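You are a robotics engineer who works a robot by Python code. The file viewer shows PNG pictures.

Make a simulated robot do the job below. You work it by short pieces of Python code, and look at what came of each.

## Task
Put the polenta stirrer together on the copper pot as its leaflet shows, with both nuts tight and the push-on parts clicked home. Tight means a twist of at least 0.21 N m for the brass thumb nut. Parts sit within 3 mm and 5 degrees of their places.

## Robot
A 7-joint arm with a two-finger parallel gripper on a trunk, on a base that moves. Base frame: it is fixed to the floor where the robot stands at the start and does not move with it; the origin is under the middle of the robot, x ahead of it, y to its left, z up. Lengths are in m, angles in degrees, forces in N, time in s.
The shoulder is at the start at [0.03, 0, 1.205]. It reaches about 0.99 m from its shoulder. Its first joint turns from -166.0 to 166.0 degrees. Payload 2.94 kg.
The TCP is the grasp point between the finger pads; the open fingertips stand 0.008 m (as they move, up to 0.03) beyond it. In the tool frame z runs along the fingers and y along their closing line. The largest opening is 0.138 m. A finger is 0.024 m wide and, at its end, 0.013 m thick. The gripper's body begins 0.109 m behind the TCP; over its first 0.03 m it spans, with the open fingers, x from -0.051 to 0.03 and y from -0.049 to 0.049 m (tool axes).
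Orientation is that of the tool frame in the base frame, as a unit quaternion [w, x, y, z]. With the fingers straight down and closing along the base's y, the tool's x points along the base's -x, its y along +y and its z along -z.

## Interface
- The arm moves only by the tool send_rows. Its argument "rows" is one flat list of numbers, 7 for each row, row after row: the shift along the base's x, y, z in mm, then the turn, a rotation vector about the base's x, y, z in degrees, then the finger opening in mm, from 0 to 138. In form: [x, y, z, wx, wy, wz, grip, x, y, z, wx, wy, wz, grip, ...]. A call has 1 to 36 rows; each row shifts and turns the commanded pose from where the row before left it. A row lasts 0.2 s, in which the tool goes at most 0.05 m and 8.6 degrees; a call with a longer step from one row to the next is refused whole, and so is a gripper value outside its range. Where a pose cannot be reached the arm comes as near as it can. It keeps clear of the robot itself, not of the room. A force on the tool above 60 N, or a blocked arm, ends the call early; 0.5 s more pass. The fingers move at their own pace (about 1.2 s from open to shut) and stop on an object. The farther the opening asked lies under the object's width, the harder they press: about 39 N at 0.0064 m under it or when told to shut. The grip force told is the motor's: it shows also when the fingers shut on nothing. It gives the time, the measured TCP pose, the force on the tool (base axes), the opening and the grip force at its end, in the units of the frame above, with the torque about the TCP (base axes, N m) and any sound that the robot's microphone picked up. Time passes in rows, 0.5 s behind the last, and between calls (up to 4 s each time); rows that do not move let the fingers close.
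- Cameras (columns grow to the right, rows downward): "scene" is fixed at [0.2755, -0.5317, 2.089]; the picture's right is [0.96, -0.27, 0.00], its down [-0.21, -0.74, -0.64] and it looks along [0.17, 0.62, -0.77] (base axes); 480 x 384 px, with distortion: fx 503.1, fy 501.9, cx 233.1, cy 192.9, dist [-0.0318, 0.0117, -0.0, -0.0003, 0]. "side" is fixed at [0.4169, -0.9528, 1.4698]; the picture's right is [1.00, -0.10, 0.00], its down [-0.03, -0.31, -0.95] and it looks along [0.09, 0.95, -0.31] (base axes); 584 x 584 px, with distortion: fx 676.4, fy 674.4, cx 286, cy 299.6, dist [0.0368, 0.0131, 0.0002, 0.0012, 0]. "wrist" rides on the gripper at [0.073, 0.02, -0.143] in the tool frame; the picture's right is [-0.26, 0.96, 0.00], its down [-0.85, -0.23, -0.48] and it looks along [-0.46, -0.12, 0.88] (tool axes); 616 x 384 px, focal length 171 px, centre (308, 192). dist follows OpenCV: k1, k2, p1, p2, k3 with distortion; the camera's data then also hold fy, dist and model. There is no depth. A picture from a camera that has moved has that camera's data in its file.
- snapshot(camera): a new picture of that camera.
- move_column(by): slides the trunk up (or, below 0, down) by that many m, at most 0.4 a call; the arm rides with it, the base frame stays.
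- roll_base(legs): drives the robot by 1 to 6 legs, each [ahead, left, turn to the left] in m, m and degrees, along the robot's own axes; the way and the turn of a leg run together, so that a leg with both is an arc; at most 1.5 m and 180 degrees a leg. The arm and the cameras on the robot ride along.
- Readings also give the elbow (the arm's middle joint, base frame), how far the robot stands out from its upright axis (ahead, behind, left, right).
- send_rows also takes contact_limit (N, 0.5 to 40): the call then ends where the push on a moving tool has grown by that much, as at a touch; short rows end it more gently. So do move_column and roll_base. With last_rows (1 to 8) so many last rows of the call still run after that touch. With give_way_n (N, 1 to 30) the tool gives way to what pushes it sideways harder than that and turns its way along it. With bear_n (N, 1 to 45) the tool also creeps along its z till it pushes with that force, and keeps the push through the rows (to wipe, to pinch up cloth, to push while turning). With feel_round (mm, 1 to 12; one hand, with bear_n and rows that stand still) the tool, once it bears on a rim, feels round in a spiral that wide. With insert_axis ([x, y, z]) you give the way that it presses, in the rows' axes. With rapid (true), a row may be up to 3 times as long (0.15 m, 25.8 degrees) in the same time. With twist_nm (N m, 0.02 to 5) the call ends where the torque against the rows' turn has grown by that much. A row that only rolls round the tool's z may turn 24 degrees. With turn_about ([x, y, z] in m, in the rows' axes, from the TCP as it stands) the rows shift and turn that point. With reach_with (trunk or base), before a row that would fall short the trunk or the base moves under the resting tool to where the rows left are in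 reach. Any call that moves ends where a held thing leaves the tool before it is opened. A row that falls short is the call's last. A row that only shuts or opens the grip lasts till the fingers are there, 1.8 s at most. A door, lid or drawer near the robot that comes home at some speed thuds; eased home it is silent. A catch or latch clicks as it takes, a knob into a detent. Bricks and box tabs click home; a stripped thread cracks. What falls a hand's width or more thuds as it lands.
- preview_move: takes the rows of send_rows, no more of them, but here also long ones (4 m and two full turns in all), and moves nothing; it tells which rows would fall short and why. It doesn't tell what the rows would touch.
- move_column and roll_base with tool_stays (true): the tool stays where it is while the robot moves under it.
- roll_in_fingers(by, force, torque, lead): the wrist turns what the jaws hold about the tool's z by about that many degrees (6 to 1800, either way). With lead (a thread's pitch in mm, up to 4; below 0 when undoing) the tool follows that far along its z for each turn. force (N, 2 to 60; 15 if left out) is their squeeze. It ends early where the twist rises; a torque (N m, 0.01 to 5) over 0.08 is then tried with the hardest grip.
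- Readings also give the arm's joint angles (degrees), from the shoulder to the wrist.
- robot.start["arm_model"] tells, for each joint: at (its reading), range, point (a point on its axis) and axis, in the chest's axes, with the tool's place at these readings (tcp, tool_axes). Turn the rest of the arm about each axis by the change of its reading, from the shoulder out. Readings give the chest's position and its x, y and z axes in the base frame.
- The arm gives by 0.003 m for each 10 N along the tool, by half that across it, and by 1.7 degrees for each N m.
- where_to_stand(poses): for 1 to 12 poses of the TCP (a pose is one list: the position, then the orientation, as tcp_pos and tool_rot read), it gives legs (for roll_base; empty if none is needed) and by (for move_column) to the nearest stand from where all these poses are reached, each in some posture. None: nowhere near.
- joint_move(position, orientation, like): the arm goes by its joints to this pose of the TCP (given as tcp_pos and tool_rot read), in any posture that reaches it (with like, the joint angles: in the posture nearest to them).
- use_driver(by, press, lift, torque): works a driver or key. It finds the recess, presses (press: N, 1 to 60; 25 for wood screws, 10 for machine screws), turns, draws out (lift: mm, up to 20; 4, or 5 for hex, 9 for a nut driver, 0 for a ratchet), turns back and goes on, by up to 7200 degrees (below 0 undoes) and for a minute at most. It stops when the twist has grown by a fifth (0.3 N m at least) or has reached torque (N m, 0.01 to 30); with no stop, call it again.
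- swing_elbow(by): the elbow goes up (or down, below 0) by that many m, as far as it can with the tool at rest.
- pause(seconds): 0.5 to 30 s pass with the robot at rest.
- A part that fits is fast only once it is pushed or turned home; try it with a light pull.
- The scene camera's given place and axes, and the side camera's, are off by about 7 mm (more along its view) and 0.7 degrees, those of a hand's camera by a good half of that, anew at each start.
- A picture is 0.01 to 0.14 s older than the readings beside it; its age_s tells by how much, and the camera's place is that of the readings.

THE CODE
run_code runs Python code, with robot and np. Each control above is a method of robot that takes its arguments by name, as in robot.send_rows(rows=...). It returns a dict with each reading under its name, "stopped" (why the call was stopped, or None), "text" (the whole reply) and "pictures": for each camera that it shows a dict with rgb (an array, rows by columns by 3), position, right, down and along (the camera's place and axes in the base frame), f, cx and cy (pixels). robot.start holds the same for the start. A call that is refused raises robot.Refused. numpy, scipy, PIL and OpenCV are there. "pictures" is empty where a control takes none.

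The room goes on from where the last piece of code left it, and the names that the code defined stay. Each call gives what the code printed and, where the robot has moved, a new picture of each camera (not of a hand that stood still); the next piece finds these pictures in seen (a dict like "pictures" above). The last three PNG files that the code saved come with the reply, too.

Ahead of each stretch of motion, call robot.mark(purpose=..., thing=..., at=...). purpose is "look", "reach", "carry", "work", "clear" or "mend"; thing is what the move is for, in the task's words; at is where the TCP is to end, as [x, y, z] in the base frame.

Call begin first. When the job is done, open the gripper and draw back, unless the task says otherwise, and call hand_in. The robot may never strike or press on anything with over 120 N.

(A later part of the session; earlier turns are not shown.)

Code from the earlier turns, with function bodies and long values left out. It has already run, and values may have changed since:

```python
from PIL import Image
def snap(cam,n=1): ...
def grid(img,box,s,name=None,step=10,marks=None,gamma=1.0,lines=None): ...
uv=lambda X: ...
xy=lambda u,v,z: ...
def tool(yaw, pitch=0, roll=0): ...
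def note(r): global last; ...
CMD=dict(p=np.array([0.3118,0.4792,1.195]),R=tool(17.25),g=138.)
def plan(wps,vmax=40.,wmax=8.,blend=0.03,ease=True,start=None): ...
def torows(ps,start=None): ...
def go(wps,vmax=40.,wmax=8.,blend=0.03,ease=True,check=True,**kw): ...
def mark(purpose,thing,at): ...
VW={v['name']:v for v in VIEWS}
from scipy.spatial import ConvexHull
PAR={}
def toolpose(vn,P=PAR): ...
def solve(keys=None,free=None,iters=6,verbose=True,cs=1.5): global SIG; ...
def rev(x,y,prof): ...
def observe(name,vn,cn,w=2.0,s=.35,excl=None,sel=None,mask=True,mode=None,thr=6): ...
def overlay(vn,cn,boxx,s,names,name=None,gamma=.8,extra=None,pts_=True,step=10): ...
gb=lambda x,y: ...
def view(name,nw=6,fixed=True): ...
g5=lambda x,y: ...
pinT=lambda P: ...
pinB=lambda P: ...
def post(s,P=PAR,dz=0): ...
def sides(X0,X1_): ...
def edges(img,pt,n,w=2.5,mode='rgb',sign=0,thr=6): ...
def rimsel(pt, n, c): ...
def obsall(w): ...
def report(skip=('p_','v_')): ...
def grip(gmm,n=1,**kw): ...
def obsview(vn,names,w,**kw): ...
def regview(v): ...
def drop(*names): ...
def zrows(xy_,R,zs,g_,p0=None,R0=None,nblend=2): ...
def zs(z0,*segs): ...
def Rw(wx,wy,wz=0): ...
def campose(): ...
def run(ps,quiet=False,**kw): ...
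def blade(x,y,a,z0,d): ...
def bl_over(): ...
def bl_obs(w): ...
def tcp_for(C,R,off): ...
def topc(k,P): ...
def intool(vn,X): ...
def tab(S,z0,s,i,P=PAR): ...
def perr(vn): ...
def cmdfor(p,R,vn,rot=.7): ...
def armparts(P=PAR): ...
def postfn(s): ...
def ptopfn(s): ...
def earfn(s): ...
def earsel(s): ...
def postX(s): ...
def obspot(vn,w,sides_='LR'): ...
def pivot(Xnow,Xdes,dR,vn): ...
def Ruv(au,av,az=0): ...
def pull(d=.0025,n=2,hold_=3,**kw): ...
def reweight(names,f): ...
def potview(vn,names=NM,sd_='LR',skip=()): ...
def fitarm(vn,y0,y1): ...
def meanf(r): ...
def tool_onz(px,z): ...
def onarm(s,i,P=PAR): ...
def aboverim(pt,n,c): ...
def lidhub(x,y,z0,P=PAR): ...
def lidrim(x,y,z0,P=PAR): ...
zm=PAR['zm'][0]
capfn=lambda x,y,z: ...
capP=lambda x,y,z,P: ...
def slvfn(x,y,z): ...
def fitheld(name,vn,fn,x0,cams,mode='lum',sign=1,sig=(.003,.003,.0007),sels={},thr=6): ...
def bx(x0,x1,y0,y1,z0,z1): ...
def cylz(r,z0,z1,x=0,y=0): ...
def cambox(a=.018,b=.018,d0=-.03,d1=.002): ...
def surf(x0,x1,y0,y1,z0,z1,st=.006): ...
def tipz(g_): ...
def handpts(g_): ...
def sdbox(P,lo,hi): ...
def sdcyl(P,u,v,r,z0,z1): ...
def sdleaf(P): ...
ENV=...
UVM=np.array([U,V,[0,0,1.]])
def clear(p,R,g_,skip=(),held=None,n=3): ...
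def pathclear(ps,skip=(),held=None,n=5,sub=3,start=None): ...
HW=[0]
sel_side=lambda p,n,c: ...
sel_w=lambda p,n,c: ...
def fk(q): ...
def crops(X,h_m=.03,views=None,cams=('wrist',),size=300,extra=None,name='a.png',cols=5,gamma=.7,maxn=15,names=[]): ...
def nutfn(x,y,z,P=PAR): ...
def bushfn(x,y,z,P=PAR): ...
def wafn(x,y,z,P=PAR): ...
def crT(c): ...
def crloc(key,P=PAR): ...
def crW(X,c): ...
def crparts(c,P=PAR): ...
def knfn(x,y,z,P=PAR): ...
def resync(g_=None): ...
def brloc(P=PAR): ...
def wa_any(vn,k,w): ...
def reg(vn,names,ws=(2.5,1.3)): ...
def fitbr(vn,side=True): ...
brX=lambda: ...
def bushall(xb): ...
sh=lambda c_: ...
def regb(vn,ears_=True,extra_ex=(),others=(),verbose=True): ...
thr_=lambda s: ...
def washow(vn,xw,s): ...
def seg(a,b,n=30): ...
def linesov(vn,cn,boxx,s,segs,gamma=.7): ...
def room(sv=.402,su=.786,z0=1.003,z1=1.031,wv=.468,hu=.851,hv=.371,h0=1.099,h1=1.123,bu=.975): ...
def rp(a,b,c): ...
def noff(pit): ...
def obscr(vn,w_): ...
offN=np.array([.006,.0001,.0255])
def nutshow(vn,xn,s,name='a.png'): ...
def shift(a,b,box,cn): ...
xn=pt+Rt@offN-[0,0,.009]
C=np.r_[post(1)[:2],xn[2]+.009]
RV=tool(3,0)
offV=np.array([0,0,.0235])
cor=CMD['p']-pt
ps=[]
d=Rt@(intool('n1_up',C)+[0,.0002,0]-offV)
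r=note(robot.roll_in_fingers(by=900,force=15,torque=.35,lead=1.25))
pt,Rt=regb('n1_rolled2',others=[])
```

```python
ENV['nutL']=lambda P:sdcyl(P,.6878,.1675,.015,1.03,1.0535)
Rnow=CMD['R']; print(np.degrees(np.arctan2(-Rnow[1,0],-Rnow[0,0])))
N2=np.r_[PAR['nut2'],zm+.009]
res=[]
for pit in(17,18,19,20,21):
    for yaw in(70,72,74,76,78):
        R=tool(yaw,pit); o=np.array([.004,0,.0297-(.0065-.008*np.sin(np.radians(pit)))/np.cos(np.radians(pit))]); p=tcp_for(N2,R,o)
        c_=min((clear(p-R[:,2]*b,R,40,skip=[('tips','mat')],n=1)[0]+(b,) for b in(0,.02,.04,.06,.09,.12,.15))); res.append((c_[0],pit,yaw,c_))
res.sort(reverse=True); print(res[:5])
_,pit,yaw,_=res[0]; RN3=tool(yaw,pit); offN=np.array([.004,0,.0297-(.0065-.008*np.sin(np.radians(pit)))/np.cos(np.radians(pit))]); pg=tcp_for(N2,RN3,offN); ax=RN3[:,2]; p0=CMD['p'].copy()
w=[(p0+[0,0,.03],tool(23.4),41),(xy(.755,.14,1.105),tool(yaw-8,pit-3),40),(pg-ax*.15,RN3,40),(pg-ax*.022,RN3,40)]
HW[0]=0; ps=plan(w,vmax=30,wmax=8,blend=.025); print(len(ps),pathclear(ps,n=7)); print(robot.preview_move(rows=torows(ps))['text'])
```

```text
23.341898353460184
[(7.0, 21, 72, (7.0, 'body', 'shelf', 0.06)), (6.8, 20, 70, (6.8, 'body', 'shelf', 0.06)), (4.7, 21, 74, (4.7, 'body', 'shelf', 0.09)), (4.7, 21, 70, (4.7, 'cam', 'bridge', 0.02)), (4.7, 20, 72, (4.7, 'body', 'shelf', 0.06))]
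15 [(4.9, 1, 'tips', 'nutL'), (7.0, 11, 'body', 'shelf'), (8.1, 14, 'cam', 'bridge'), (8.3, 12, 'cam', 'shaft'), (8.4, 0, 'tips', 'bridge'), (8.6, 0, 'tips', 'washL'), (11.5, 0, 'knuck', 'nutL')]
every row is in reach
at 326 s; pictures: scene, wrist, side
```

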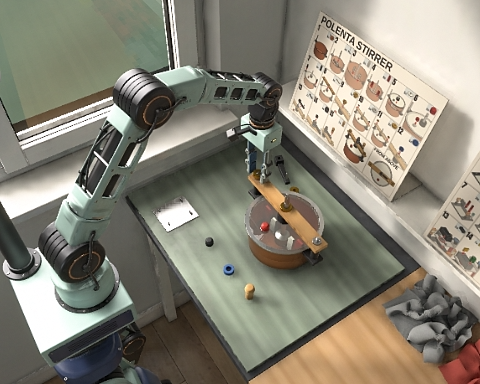

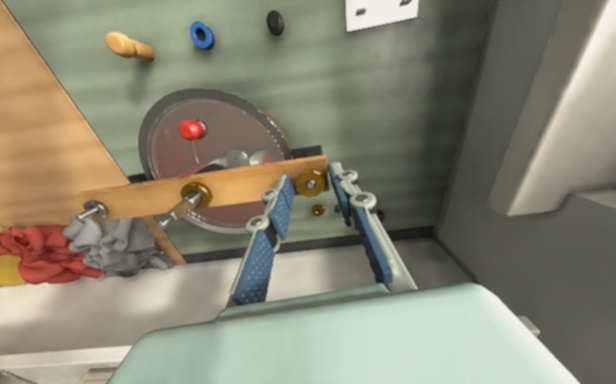

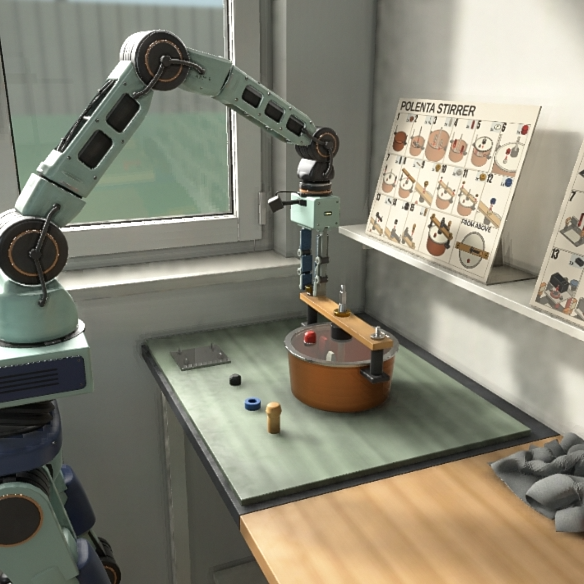

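```python
from scipy.optimize import minimize
import time
_HC={}
def hp(g_):
    k=round(g_)
    if k not in _HC:
        H=handpts(k); rng=np.random.default_rng(0); _HC[k]=np.vstack([X[ConvexHull(X).vertices] for X in H.values()]+[X[rng.random(len(X))<.35] for X in H.values()])
    return _HC[k]
def cmin(p,R,g_,envs,held=None):
    X=hp(g_); X=X if held is None else np.vstack([X,held]); P=(p+X@R.T)@UVM.T
    return np.array([ENV[e](P).min() for e in envs])*1e3
EN=['shelf','leaf','pot','lid','shaft','bridge','nutL','crank','postL']
def goff(pit,x=.004): return np.array([x,0,.0297-(.0065-(.012-x)*np.sin(np.radians(pit)))/np.cos(np.radians(pit))])
t0=time.time()
def soft(c_,cap=22): return -np.log(np.sum(np.exp(-np.minimum(c_,60)/2)))*2
def f0(x): R=tool(x[0],x[1]); return -soft(cmin(tcp_for(N2,R,goff(x[1])),R,38,EN))
for x0 in((74,19),(-40,18)):
    s=minimize(f0,x0,method='Nelder-Mead',options=dict(xatol=.2,fatol=.05)); R=tool(*s.x); print(s.x,-s.fun,clear(tcp_for(N2,R,goff(s.x[1])),R,38,skip=[('tips','mat')],n=4))
    if x0[0]>0: xg=s.x
R=tool(*xg); pg=tcp_for(N2,R,goff(xg[1])); prev=np.r_[uv(pg)[:2]*1e3,xg]; chain=[]
for z in(.918,.935,.955,.98,1.01,1.045,1.08):
    def f(x): return -min(soft(cmin(xy(x[0]/1e3,x[1]/1e3,z),tool(x[2],x[3]),38,EN)),19)+.004*np.sum(((x-prev)*[1,1,1,2])**2)*(8 if z<.92 else 1)
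    s=minimize(f,prev,method='Nelder-Mead',options=dict(xatol=.3,fatol=.05,initial_simplex=prev+np.vstack([np.zeros(4),np.diag([-6,6,5,3])]))); prev=s.x; chain.append((z,s.x))
    print(z,np.round(s.x,1),clear(xy(s.x[0]/1e3,s.x[1]/1e3,z),tool(*s.x[2:]),38,n=3))
print(uv(pg),time.time()-t0)
```

```text
[74.5632 19.0013] 13.726322337588181 [(15.5, 'flange', 'shelf'), (16.5, 'cam', 'lid'), (16.9, 'tips', 'crank'), (17.2, 'cam', 'bridge')]
[-50.1416  25.6007] 12.994315622566457 [(12.6, 'knuck', 'crank'), (14.9, 'flange', 'shelf'), (15.3, 'wrist', 'shelf'), (18.5, 'tips', 'crank')]
0.918 [831.7 159.7  76.7  20.7] [(13.9, 'tips', 'mat'), (14.5, 'body', 'shelf'), (15.6, 'flange', 'shelf')]
0.935 [798.7 167.   87.5  19.2] [(16.4, 'body', 'shelf'), (17.0, 'cam', 'bridge'), (19.5, 'cam', 'bush')]
0.955 [795.2 170.5  84.5  18.9] [(19.1, 'body', 'shelf'), (21.3, 'cam', 'shaft'), (23.2, 'body', 'bridge')]
0.98 [793.8 170.6  83.3  18.8] [(17.7, 'body', 'shelf'), (21.8, 'cam', 'shaft'), (31.3, 'knuck', 'bridge')]
1.01 [791.9 170.7  82.2  19.3] [(19.0, 'body', 'shelf'), (26.8, 'knuck', 'shelf'), (33.2, 'body', 'leaf')]
1.045 [791.9 170.7  82.2  19.3] [(21.7, 'knuck', 'shelf'), (38.7, 'knuck', 'leaf'), (39.8, 'body', 'shelf')]
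1.08 [791.9 170.7  82.2  19.3] [(18.3, 'knuck', 'shelf'), (33.1, 'tips', 'shelf'), (34.0, 'knuck', 'leaf')]
[0.831  0.1602 0.9063] 5.77432107925415
at 326 s; pictures: none, as the robot has not moved
```

```python
ENV['nut2']=lambda P:sdcyl(P,*uv(N2)[:2],.015,.86,zm+.0145)
RN3=tool(74.5,19.5); offN=goff(19.5); pg=tcp_for(N2,RN3,offN); ax=RN3[:,2]
for b in(.012,.016,.02): print(b,uv(pg-ax*b),clear(pg-ax*b,RN3,38,n=4))
w=[(p0+[0,0,.032],tool(23.4),41),(xy(.775,.172,1.085),tool(72,15),39),(xy(.789,.171,1.02),tool(82,19),38),(xy(.795,.170,.945),tool(83,19.5),38),(xy(.815,.163,.928),tool(78,19.5),38),(pg-ax*.016,RN3,38)]
ps=plan(w,vmax=22,wmax=8,blend=.015); print(len(ps),pathclear(ps,n=10)); print(robot.preview_move(rows=torows(ps))['text'])
```

```text
0.012 [0.8287 0.1566 0.9176] [(4.5, 'tips', 'nut2'), (13.5, 'tips', 'mat'), (14.2, 'body', 'shelf'), (14.3, 'cam', 'bridge')]
0.016 [0.8279 0.1555 0.9214] [(6.8, 'tips', 'nut2'), (10.4, 'body', 'shelf'), (14.2, 'cam', 'bridge'), (17.3, 'tips', 'mat')]
0.02 [0.8272 0.1544 0.9252] [(6.7, 'body', 'shelf'), (9.9, 'tips', 'nut2'), (15.1, 'cam', 'bridge'), (18.9, 'black', 'shelf')]
18 [(5.2, 1, 'tips', 'nutL'), (5.8, 17, 'tips', 'nut2'), (7.3, 0, 'tips', 'bridge'), (8.0, 16, 'body', 'shelf'), (8.2, 0, 'tips', 'washL'), (10.5, 0, 'knuck', 'nutL'), (12.0, 15, 'cam', 'bridge'), (14.7, 1, 'tips', 'postL'), (17.1, 0, 'knuck', 'postL'), (17.3, 17, 'tips', 'mat')]
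every row is in reach
at 326 s; pictures: scene, wrist, side
```

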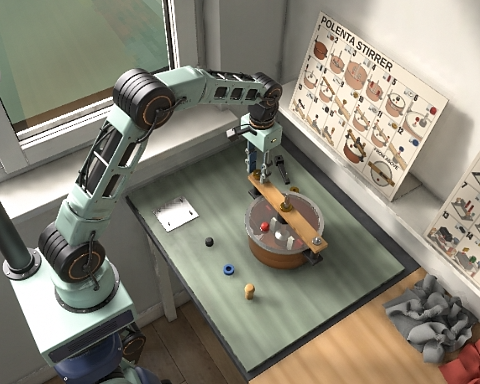

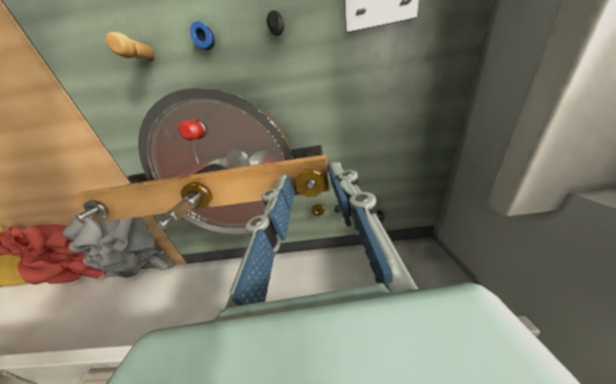

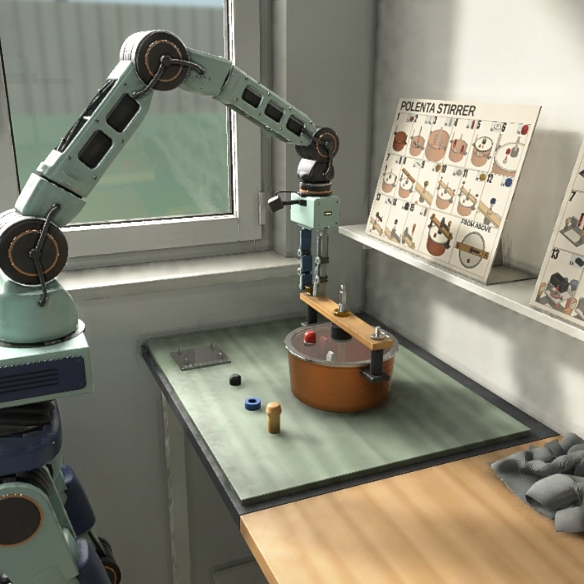

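```python
wA=[(p0+[0,0,.032],tool(23.4),41),(xy(.775,.172,1.085),tool(72,15),39),(xy(.789,.171,1.02),tool(82,19),38),(xy(.7945,.170,.94),tool(83,19.5),38)]
wB=[(xy(.812,.164,.926),tool(78.5,19.5),38),(pg-ax*.014,RN3,38)]
ps=plan(wA,vmax=28,wmax=8,blend=.02); st=dict(p=wA[-1][0],R=wA[-1][1],g=38); psB=plan(wB,vmax=6,blend=.008,start=st,ease=False)
print(pathclear(ps,n=5,skip=['nutL','washL','postL',('tips','bridge')]),pathclear(psB,start=st,n=4))
mark('clear','first brass thumb nut',wA[0][0])
mark('reach','second brass thumb nut',pg)
r=go(wA,vmax=28,wmax=8,blend=.02)
e=campose()[0]-CMD['p']
if not r['stopped'] and np.linalg.norm(e)<.004:
    r=run(psB,contact_limit=4)
v=view('n2_pre',6)
for w_ in(2.5,1.3):
    obscr('n2_pre',w_); observe('nut2','n2_pre','wrist',w_,thr=2.5); solve(iters=4,free=['v_n2_pre'],verbose=False)
pt,Rt=toolpose('n2_pre'); print(np.round(PAR['v_n2_pre']*1e3,1),intool('n2_pre',N2),offN)
Image.fromarray(overlay('n2_pre','wrist',(0,0,616,384),2,['nut2','nut1'],extra=crparts(PAR['cr']),step=50)).save('a.png')
Image.fromarray(grid(v['side']['mean'],(290,180,440,360),5,None,20,gamma=.8)).save('b.png')
```

```text
[(8.4, 14, 'cam', 'bridge'), (15.4, 14, 'body', 'bridge'), (18.5, 14, 'cam', 'bush'), (18.6, 12, 'cam', 'shaft'), (20.0, 12, 'body', 'shelf')] [(3.7, 6, 'tips', 'nut2'), (8.4, 0, 'cam', 'bridge'), (10.3, 5, 'body', 'shelf'), (15.4, 7, 'tips', 'mat')]
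stopped: None | clock: 329.7 | force: [0.3, -0.9, -0.1] | ft_torque: [-0.01, 0.03, 0.0] | grip_width: 0.0386 | gripper_force: 0.0 | joint angles: [11.9, 56.3, 20.3, 74.1, 1.4, 43.5, -68.3]
   >> joints allow a turn about the tool's z of: [270.0, -130.0] / stops so far: 1
   tcp [0.7072 0.4003 0.9395] uvz [0.7945 0.1705 0.9395] meas-cmd mm [-0.1  0.5 -0.5] deg [-0.21 -0.14  0.04]
stopped: None | clock: 331.9 | force: [-0.4, -0.5, 0.1] | ft_torque: [0.02, 0.01, 0.03] | grip_width: 0.0386 | gripper_force: 0.0 | joint angles: [10.2, 61.5, 17.5, 66.0, 2.6, 43.9, -62.0]
   >> joints allow a turn about the tool's z of: [260.0, -140.0] / stops so far: 1
   tcp [0.7437 0.3972 0.9195] uvz [0.8285 0.1566 0.9195] meas-cmd mm [-0.   0.6 -0. ] deg [0.12 0.25 0.12]
view n2_pre cam-derived tcp [0.7437 0.3972 0.9195] minus cmd mm [-0.   0.6 -0. ] deg [0.12 0.25 0.12]
[-0.3  0.3  0.5 -0.5 -0.3 -0.2] [ 0.004  -0.0009  0.0393] [0.004  0.     0.0256]
at 332 s; pictures: scene, wrist, side, a.png, b.png
```

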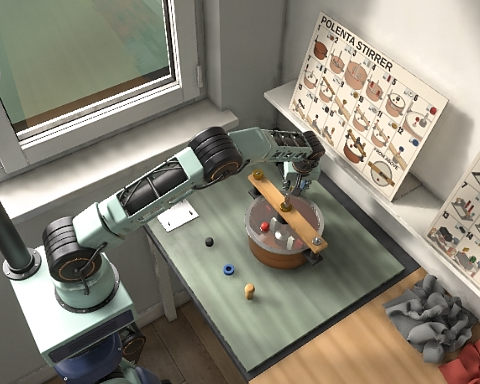

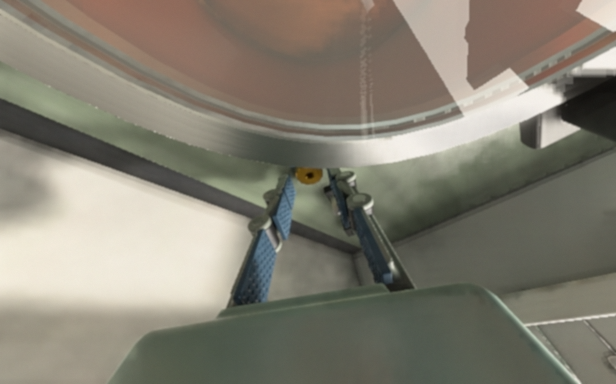

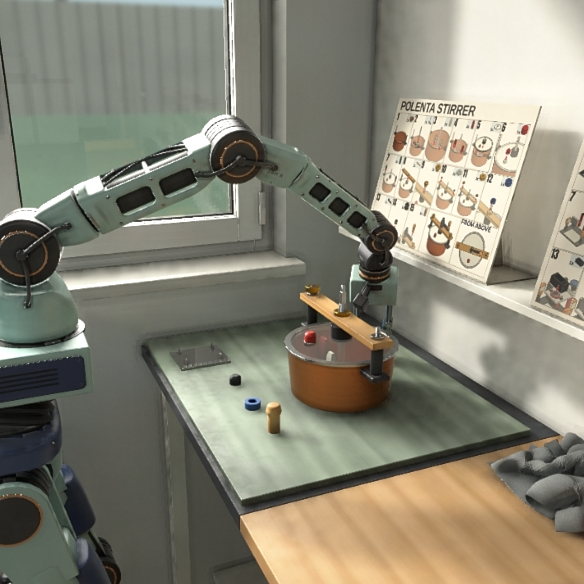

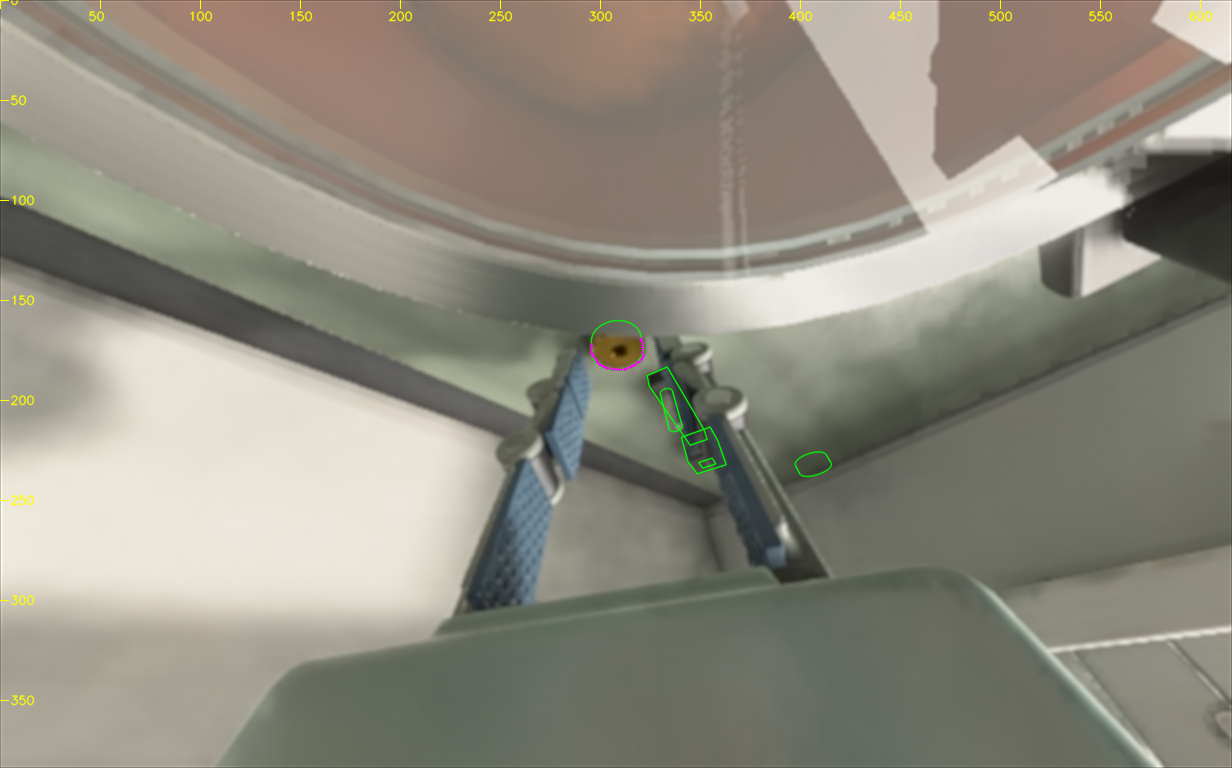

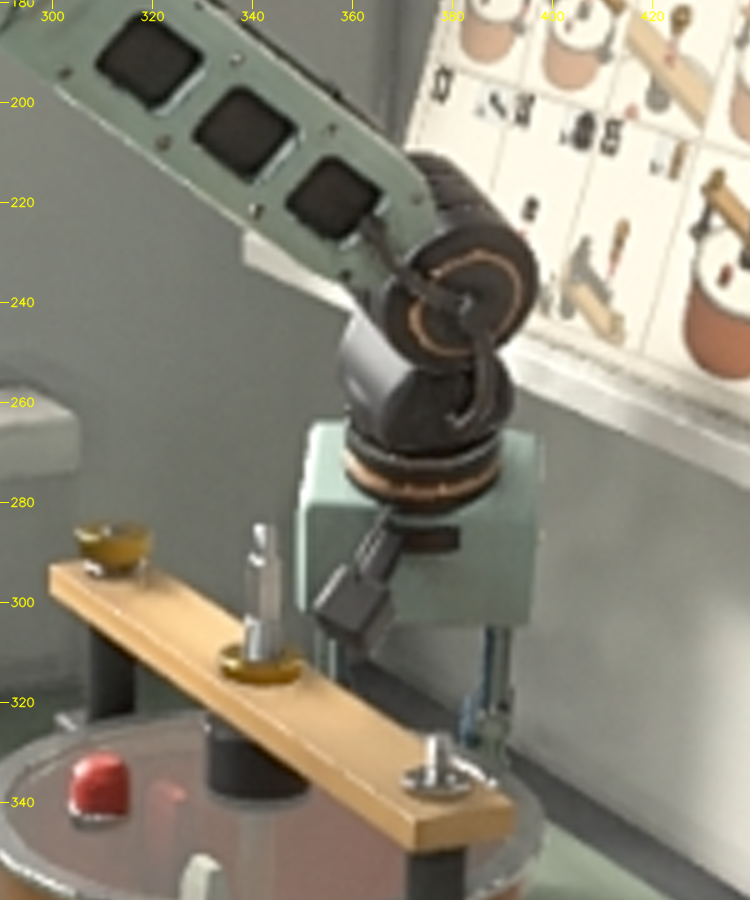

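```python
d=Rt@(intool('n2_pre',N2)-offN); p0=CMD['p'].copy()
r=run([(p0+d*t,RN3,38.) for t in(.3,.6,.82,1.)],contact_limit=4)
r=grip(0)
v=view('n2_grip',6); PAR['v_n2_grip'][:]=PAR['v_n2_pre']
pt,Rt=toolpose('n2_grip'); offN=intool('n2_grip',N2); print(offN); offN[1]=.0001
heldN=(rev(*PAR['nut2'],[(.008,zm+.0002),(.0144,zm+.004),(.0144,zm+.0143)])[::3]-pt)@Rt
ENV.pop('nut2')
RN4=tool(20,19.5); tgt=tcp_for(post(-1)+[0,0,.009+.007],RN4,offN); p0=CMD['p'].copy()
wA=[(p0+xy(-.006,.001,.008),tool(75.5,19.5),0),(xy(.799,.167,.932),tool(82,19.5),0),(xy(.792,.168,1.0),tool(82,19.5),0),(xy(.785,.13,1.10),tool(75,19.5),0),(xy(.745,-.02,1.115),tool(40,19.5),0),(tgt+xy(.012,.018,.012),tool(24,19.5),0),(tgt,RN4,0)]
HW[0]=27.7; ps=plan(wA,vmax=25,wmax=8,blend=.025); print(len(ps),pathclear(ps,held=heldN,n=8,skip=[('held','mat'),('tips','mat')])); print(robot.preview_move(rows=torows(ps))['text'])
```

```text
stopped: None | clock: 333.2 | force: [-0.5, 0.2, -0.1] | ft_torque: [0.03, 0.02, 0.02] | grip_width: 0.0386 | gripper_force: 0.0 | joint angles: [9.6, 63.3, 17.3, 64.8, 2.4, 43.2, -61.9]
   >> joints allow a turn about the tool's z of: [260.0, -130.0] / stops so far: 1
   tcp [0.7464 0.4011 0.9062] uvz [0.8322 0.1595 0.9062] meas-cmd mm [ 0.7  0.3 -0.4] deg [ 0.11  0.13 -0.01]
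stopped: None | clock: 333.9 | force: [0.3, -0.4, 0.7] | ft_torque: [0.01, 0.02, 0.02] | grip_width: 0.0277 | gripper_force: 38.8 | joint angles: [9.6, 63.3, 17.3, 64.8, 2.4, 43.2, -62.0]
   >> mean force: [-0.1, -0.27, 0.3] / joints allow a turn about the tool's z of: [260.0, -130.0] / stops so far: 1
   tcp [0.7463 0.4011 0.9064] uvz [0.8321 0.1595 0.9064] meas-cmd mm [ 0.6  0.3 -0.2] deg [ 0.12  0.14 -0.  ]
view n2_grip cam-derived tcp [0.7463 0.4011 0.9064] minus cmd mm [ 0.6  0.3 -0.2] deg [ 0.12  0.14 -0.  ]
[0.0039 0.0008 0.0255]
21 [(6.4, 20, 'held', 'postR'), (7.7, 1, 'cam', 'bridge'), (11.8, 20, 'tips', 'postR'), (13.6, 1, 'body', 'shelf'), (16.2, 2, 'cam', 'bush'), (17.2, 4, 'cam', 'shaft'), (17.8, 0, 'flange', 'shelf'), (18.1, 0, 'tips', 'crank')]
every row is in reach
at 334 s; pictures: scene, wrist, side
```

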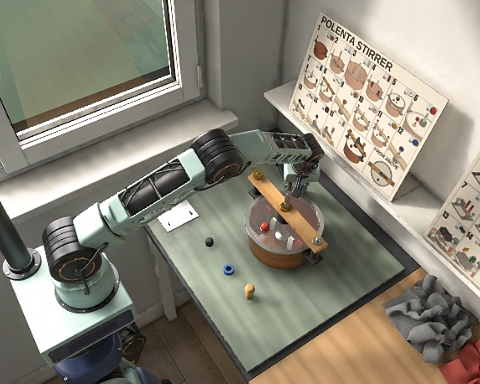

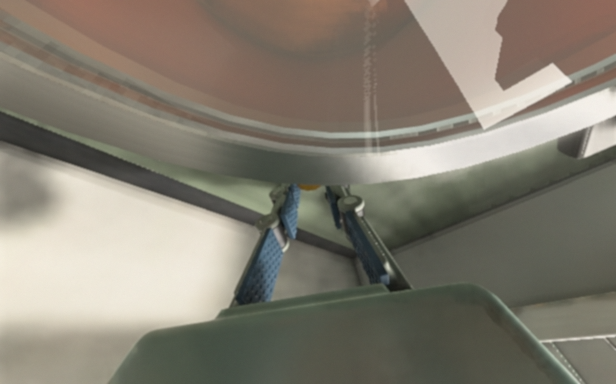

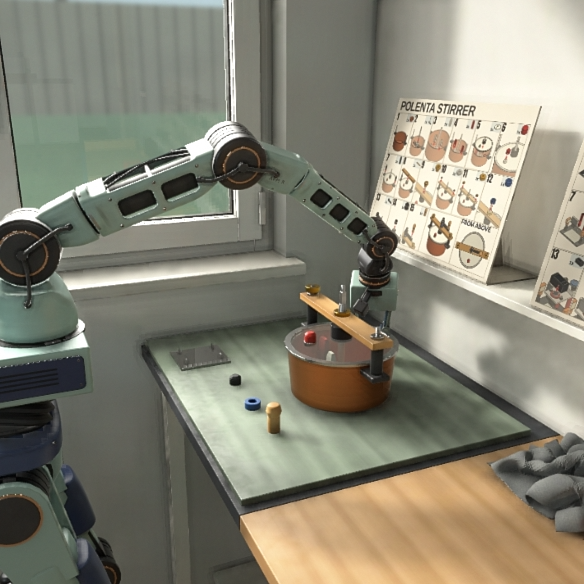

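```python
w1=[(p0+xy(-.006,.001,.008),tool(76.5,19.5),0),(xy(.801,.168,.933),tool(85,19.5),0),(xy(.796,.169,.955),tool(84,19.5),0)]
ps1=plan(w1,vmax=11,blend=.015,ease=False)
w2=[(xy(.792,.168,1.01),tool(82,19.5),0)]+wA[3:]
ps2=plan(w2,vmax=30,wmax=8,blend=.03,start=dict(p=w1[-1][0],R=w1[-1][1],g=0))[1:]
ps=ps1+ps2; print(len(ps),pathclear(ps,held=heldN,n=6,skip=[('held','mat'),('tips','mat')])); print([round(np.linalg.norm(b[0]-a[0])*1e3) for a,b in zip(ps[:-1],ps[1:])])
t=robot.preview_move(rows=torows(ps))['text']; print(t)
mark('carry','second brass thumb nut',tgt-[0,0,.018])
r=run(ps)
v=view('n2_over',8); VW['n2_over']['side']['mean']=snap('side',8)['mean']
pt,Rt=regb('n2_over',others=['blue','blk'])
xn=pt+Rt@offN-[0,0,.009]; print(uv(xn),uv(post(-1)))
nutshow('n2_over',xn,-1)
```

```text
21 [(6.4, 20, 'held', 'postR'), (11.4, 2, 'body', 'shelf'), (11.8, 20, 'tips', 'postR'), (12.0, 1, 'cam', 'bridge'), (17.5, 0, 'flange', 'shelf'), (18.2, 3, 'cam', 'bush')]
[11, 11, 10, 10, 11, 35, 28, 29, 29, 26, 25, 29, 29, 29, 29, 28, 29, 29, 20, 10]
every row is in reach
stopped: None | clock: 338.7 | force: [0.1, 0.0, -0.3] | ft_torque: [-0.02, -0.01, -0.02] | grip_width: 0.0277 | gripper_force: 38.7 | joint angles: [26.6, 23.6, 4.4, 101.2, 10.7, 37.8, -33.0]
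   >> joints allow a turn about the tool's z of: [240.0, -190.0] / stops so far: 1
   tcp [0.68   0.1114 1.095 ] uvz [ 0.6822 -0.0971  1.095 ] meas-cmd mm [ 0.2 -0.   0.8] deg [-0.04 -0.07 -0.18]
view n2_over cam-derived tcp [0.68   0.1114 1.095 ] minus cmd mm [ 0.2 -0.   0.8] deg [-0.04 -0.07 -0.18]
regb n2_over [ 0.4 -0.2 -0.8  0.2  0.5 -0.2] tcp [ 0.6825 -0.0967  1.0949] -cmd [0.5 0.4 0.6] rot [-0.02 -0.08 -0.23]
[ 0.6874 -0.0964  1.0605] [ 0.6868 -0.0967  1.0529]
at 339 s; pictures: scene, wrist, side, a.png
```

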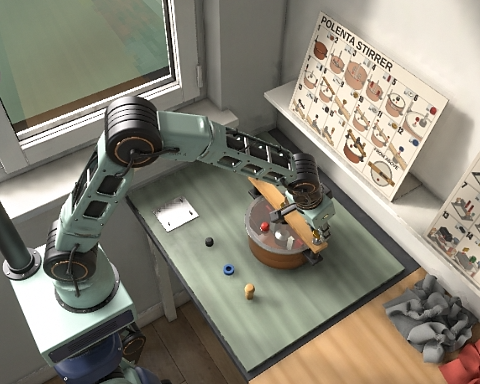

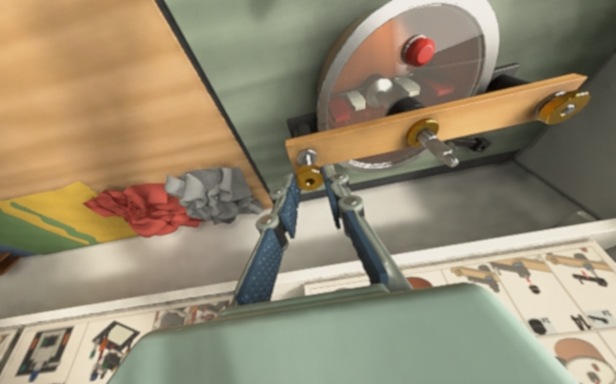

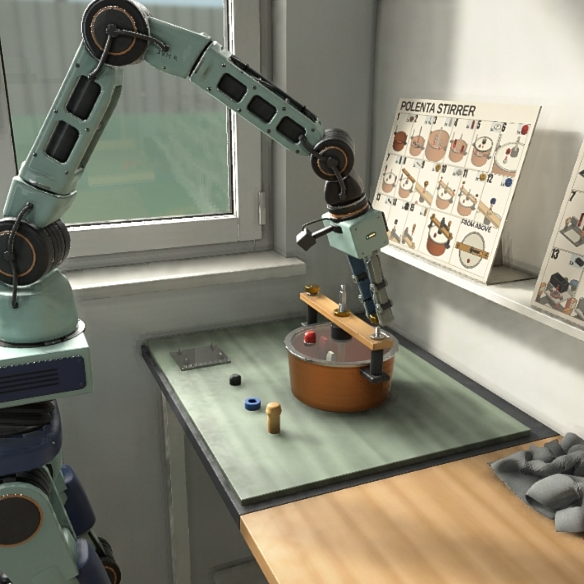

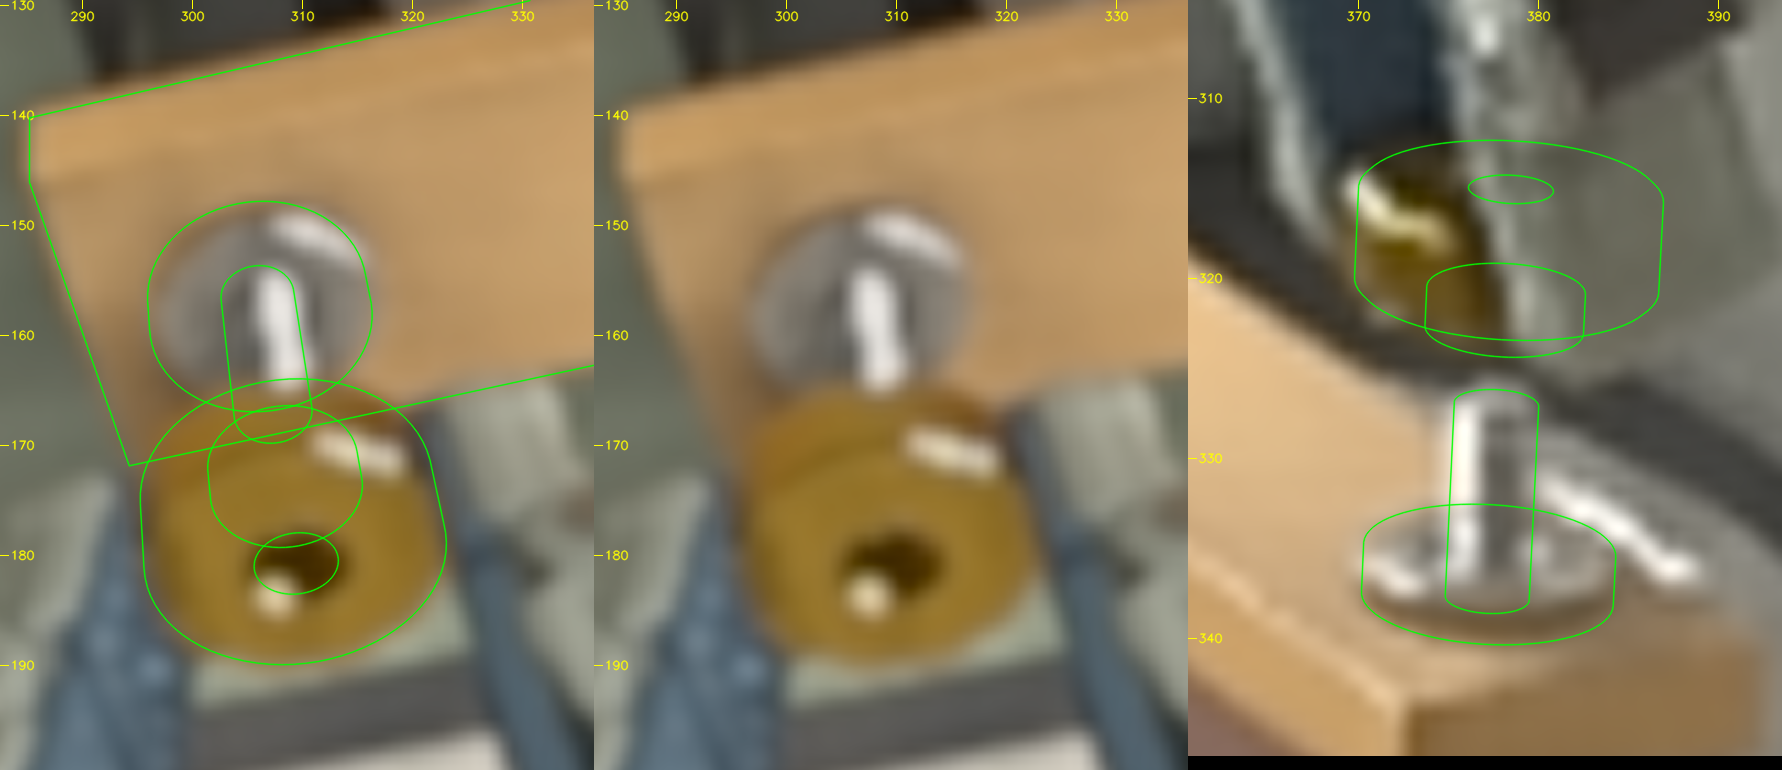

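```python
tg=CMD['p']+xy(-.0007,-.0002,0); z0=CMD['p'][2]; ZN0=z0-xn[2]
r=run(zrows(tg,RN4,zs(z0,(z0-.005,.0025),(ZN0+1.0405,.0014)),0),contact_limit=6); print('nut foot cmd z',CMD['p'][2]-ZN0)
v=view('n2_down',8); VW['n2_down']['side']['mean']=snap('side',8)['mean']
pt,Rt=regb('n2_down',others=['blue','blk'])
xn=pt+Rt@offN-[0,0,.009]; print(uv(xn),uv(post(-1)))
nutshow('n2_down',xn,-1)
```

```text
stopped: None | clock: 341.5 | force: [2.6, 1.3, 4.5] | ft_torque: [0.03, 0.05, 0.01] | grip_width: 0.0277 | gripper_force: 38.8 | joint angles: [27.1, 25.1, 4.8, 102.6, 11.3, 34.9, -34.0]
   >> joints allow a turn about the tool's z of: [240.0, -190.0] / stops so far: 1
   tcp [0.6792 0.1116 1.0767] uvz [ 0.6815 -0.0966  1.0767] meas-cmd mm [0.1 0.6 2.5] deg [ 0.1  -0.32 -0.24]
nut foot cmd z 1.0405
view n2_down cam-derived tcp [0.6792 0.1116 1.0767] minus cmd mm [0.1 0.6 2.5] deg [ 0.1  -0.32 -0.24]
regb n2_down [-0.9 -0.6  1.4  0.3  0.  -0.4] tcp [ 0.6819 -0.0966  1.0764] -cmd [0.4 0.7 2.1] rot [ 0.05 -0.36 -0.16]
[ 0.6869 -0.0964  1.0421] [ 0.6868 -0.0967  1.0529]
at 342 s; pictures: scene, wrist, side, a.png
```

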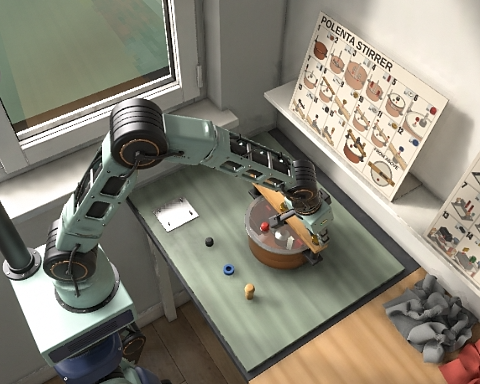

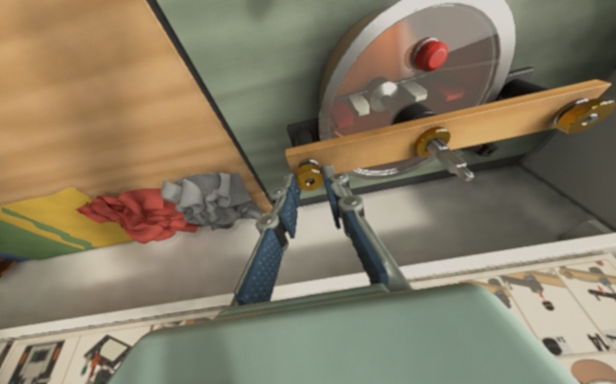

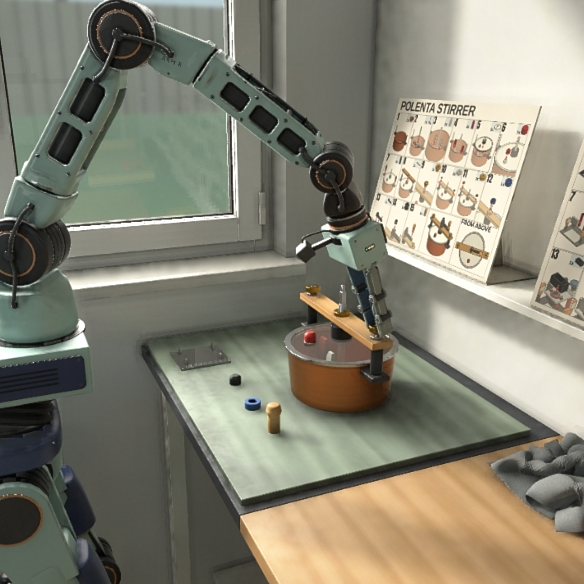

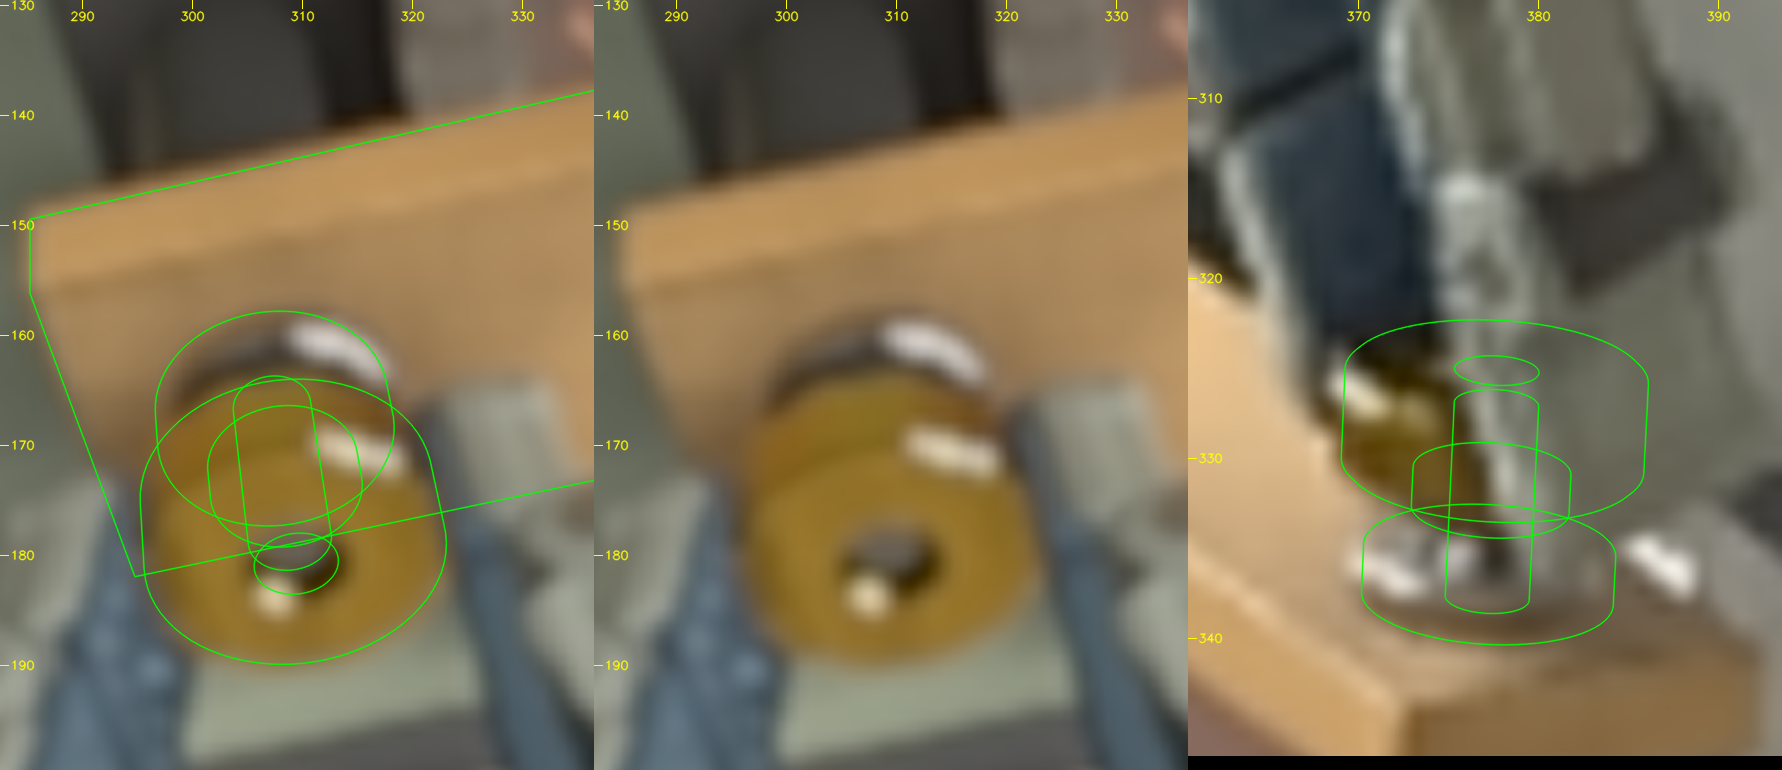

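```python
C=np.r_[xn[:2],xn[2]+.009]; RV=tool(20,0); offV=np.array([0,0,.0245])
mark('reach','second brass thumb nut',tcp_for(C,RV,offV))
r=run([(CMD['p']+[0,0,.0015],RN4,37.)]*2)
ps=[]
for t in (.15,.5,.85,1.):
    R=tool(20,19.5*(1-t)); ps.append((tcp_for(C,R,offN*(1-t)+offV*t),R,37.))
r=run(ps)
v=view('n2_up',6,fixed=False)
pt,Rt=regb('n2_up',others=['blue','blk'])
o=intool('n2_up',C); print(o)
d=Rt@(o-offV)
mark('work','second brass thumb nut',CMD['p']+d-[0,0,.005])
if np.linalg.norm(d)<.004:
    r=run([(CMD['p']+d,RV,34.)])
    r=note(robot.roll_in_fingers(by=1800,force=15,torque=.35,lead=1.25)); print(r['text'])
    resync(r['grip_width']*1000)
    v=view('n2_rolled',6); VW['n2_rolled']['side']['mean']=snap('side',6)['mean']
    pt,Rt=regb('n2_rolled',others=[])
    nutshow('n2_rolled',np.r_[post(-1)[:2],1.038],-1)
```

```text
stopped: None | clock: 342.3 | force: [0.4, 0.0, -0.2] | ft_torque: [-0.01, 0.0, 0.01] | grip_width: 0.0367 | gripper_force: 0.0 | joint angles: [27.1, 25.0, 4.8, 102.9, 11.3, 34.8, -34.0]
   >> joints allow a turn about the tool's z of: [240.0, -190.0] / stops so far: 1
   tcp [0.6787 0.1124 1.0749] uvz [ 0.6813 -0.0957  1.0749] meas-cmd mm [-0.4  1.4 -0.9] deg [ 0.08 -0.23 -0.16]
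stopped: None | clock: 343.5 | force: [0.0, -0.6, -0.9] | ft_torque: [-0.02, 0.02, -0.02] | grip_width: 0.0367 | gripper_force: 0.0 | joint angles: [18.2, 36.5, -1.1, 80.5, 0.9, 63.0, -22.2]
   >> joints allow a turn about the tool's z of: [230.0, -180.0] / stops so far: 1
   tcp [0.6843 0.1132 1.0754] uvz [ 0.6868 -0.0966  1.0754] meas-cmd mm [ 0.  -0.2 -0.2] deg [ 0.04  0.02 -0.23]
view n2_up cam-derived tcp [0.6843 0.1132 1.0754] minus cmd mm [ 0.  -0.2 -0.2] deg [ 0.04  0.02 -0.23]
regb n2_up [ 0.9  0.6 -0.3 -0.8  0.6  0.1] tcp [ 0.6862 -0.0957  1.0754] -cmd [-0.9  0.4 -0.1] rot [ 0.1   0.05 -0.24]
[-0.0007 -0.0007  0.0244]
stopped: None | clock: 344.1 | force: [-0.3, 0.2, -0.3] | ft_torque: [0.0, 0.03, 0.0] | grip_width: 0.0341 | gripper_force: 0.1 | joint angles: [18.2, 36.6, -1.1, 80.2, 0.9, 63.2, -22.3]
   >> joints allow a turn about the tool's z of: [230.0, -180.0] / stops so far: 1
   tcp [0.6827 0.1132 1.0777] uvz [ 0.6853 -0.0962  1.0777] meas-cmd mm [-2.4  0.2  2. ] deg [ 0.1   0.04 -0.13]
clock: 410.7
tcp_pos: [0.6843, 0.1123, 1.0708]
tool_rot: [-0.001, 0.996, -0.092, -0.003]
force: [1.0, -0.5, 0.3]
mean force: [-0.12, -0.12, 0.01]
ft_torque: [0.01, 0.0, -0.05]
grip_width: 0.0419
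gripper_force: 0.0
joint angles: [-8.0, 44.6, -44.2, 79.9, 31.8, 68.6, 168.0]
elbow: [0.3711, 0.2253, 1.4459]
trunk travel left (down, up): [-0.426, 0.028]
robot x, y, heading: [0.0851, 0.1226, 17.2]
stands out: [0.648, 0.283, 0.283, 0.283]
chest position: [0.0854, 0.12, 1.2057]
chest axes: [[0.9553, 0.2956, 0.0], [-0.2956, 0.9553, 0.0], [0.0, 0.0, 1.0]]
stops so far: 1
fingers rolled: 1290.0
strokes: 8
view n2_rolled cam-derived tcp [0.6838 0.1134 1.0697] minus cmd mm [0. 0. 0.] deg [0. 0. 0.]
regb n2_rolled [-0.1  0.5  2.2  0.7  0.2  0.1] tcp [ 0.687  -0.0964  1.0699] -cmd [0.6 0.  0.1] rot [-0.    0.03  0.13]
at 411 s; pictures: scene, wrist, side, a.png
```

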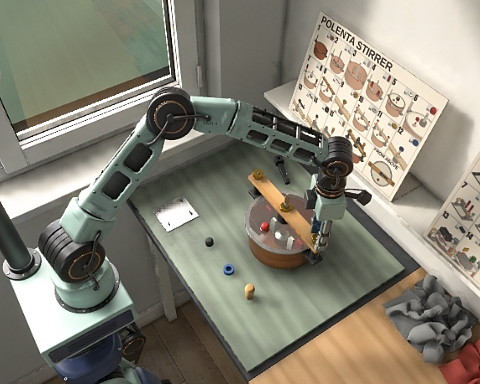

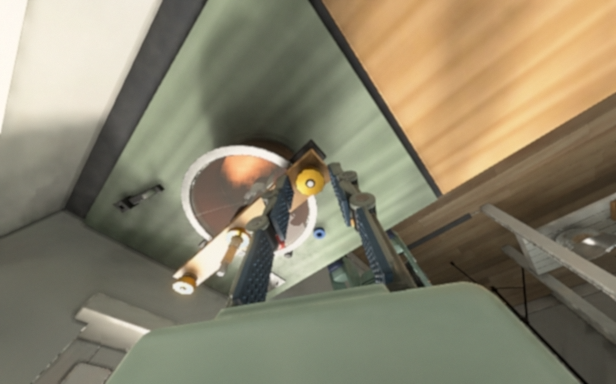

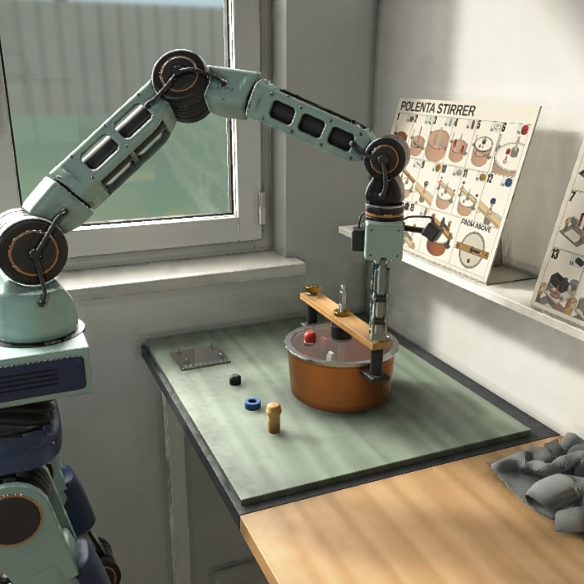

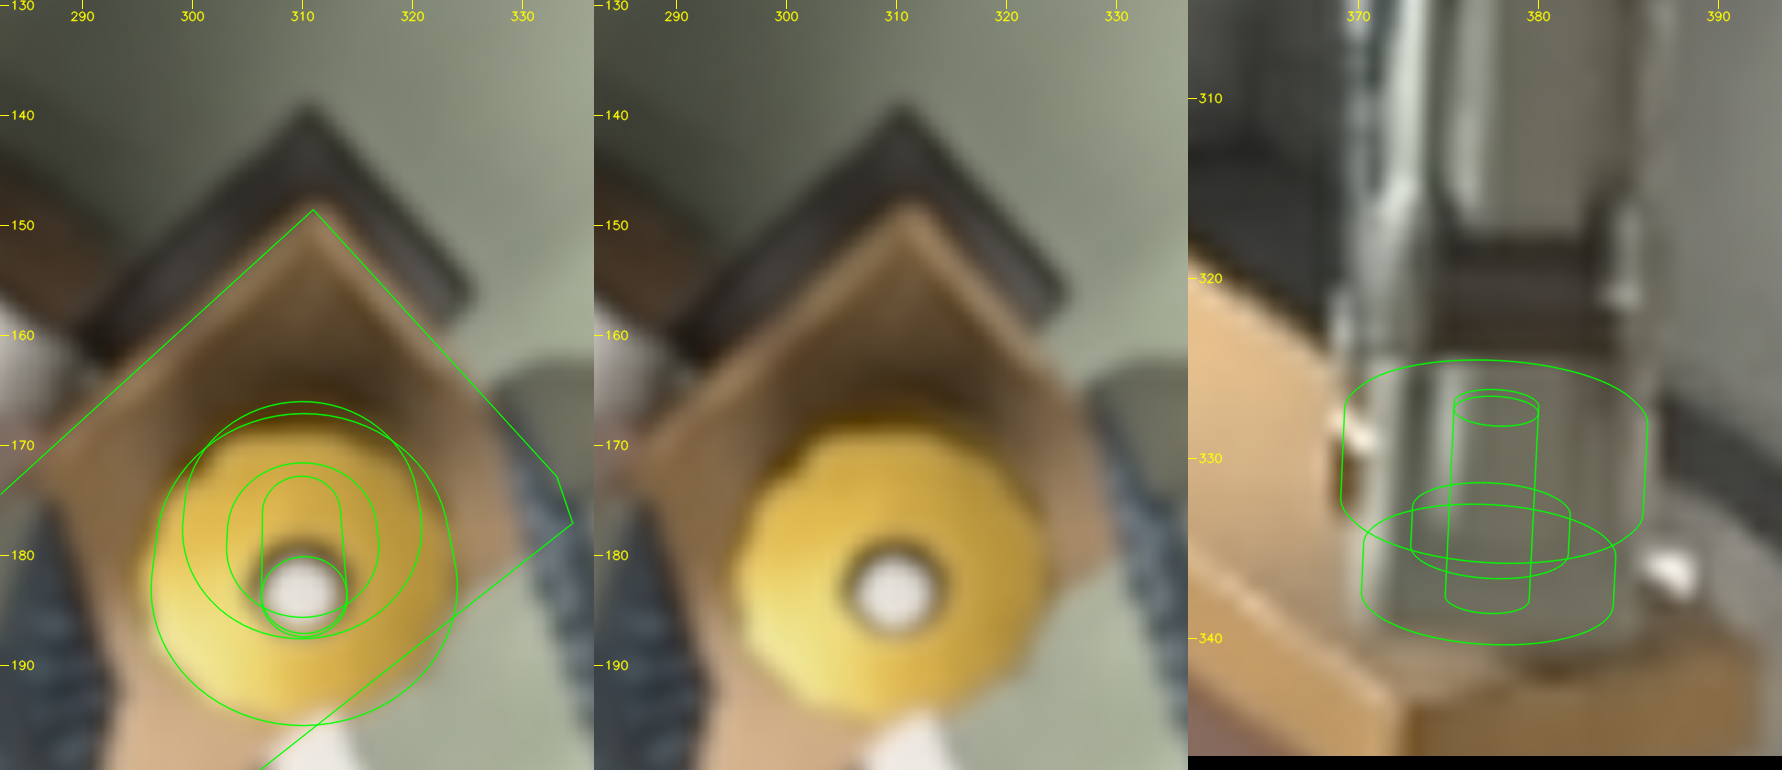

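```python
r=note(robot.roll_in_fingers(by=900,force=15,torque=.35,lead=1.25)); print(r['text'])
resync(r['grip_width']*1000)
v=view('n2_rolled2',8); VW['n2_rolled2']['side']['mean']=snap('side',8)['mean']
pt,Rt=regb('n2_rolled2',others=[])
nutshow('n2_rolled2',np.r_[post(-1)[:2],1.0375],-1)
```

```text
clock: 433.3
tcp_pos: [0.6845, 0.1113, 1.0683]
tool_rot: [-0.003, 0.939, 0.344, 0.001]
force: [0.8, 0.3, -0.4]
mean force: [-0.11, -0.16, 0.19]
ft_torque: [-0.01, -0.01, -0.02]
grip_width: 0.0419
gripper_force: 0.0
joint angles: [-1.9, 41.1, -33.3, 80.3, 23.7, 65.7, 122.3]
elbow: [0.3688, 0.1954, 1.4604]
trunk travel left (down, up): [-0.426, 0.028]
robot x, y, heading: [0.0851, 0.1226, 17.2]
stands out: [0.666, 0.283, 0.283, 0.283]
chest position: [0.0854, 0.12, 1.2057]
chest axes: [[0.9553, 0.2956, 0.0], [-0.2956, 0.9553, 0.0], [0.0, 0.0, 1.0]]
stops so far: 1
fingers rolled: 148.0
strokes: 3
stopped: the twist at the wrist rose to the torque asked for
view n2_rolled2 cam-derived tcp [0.6822 0.1128 1.07  ] minus cmd mm [0. 0. 0.] deg [0. 0. 0.]
regb n2_rolled2 [ 0.2 -2.1  0.1  1.6 -0.4  0.3] tcp [ 0.6864 -0.0973  1.0701] -cmd [ 1.9 -0.4  0.1] rot [ 0.01 -0.12  0.01]
at 433 s; pictures: scene, wrist, side, a.png
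```

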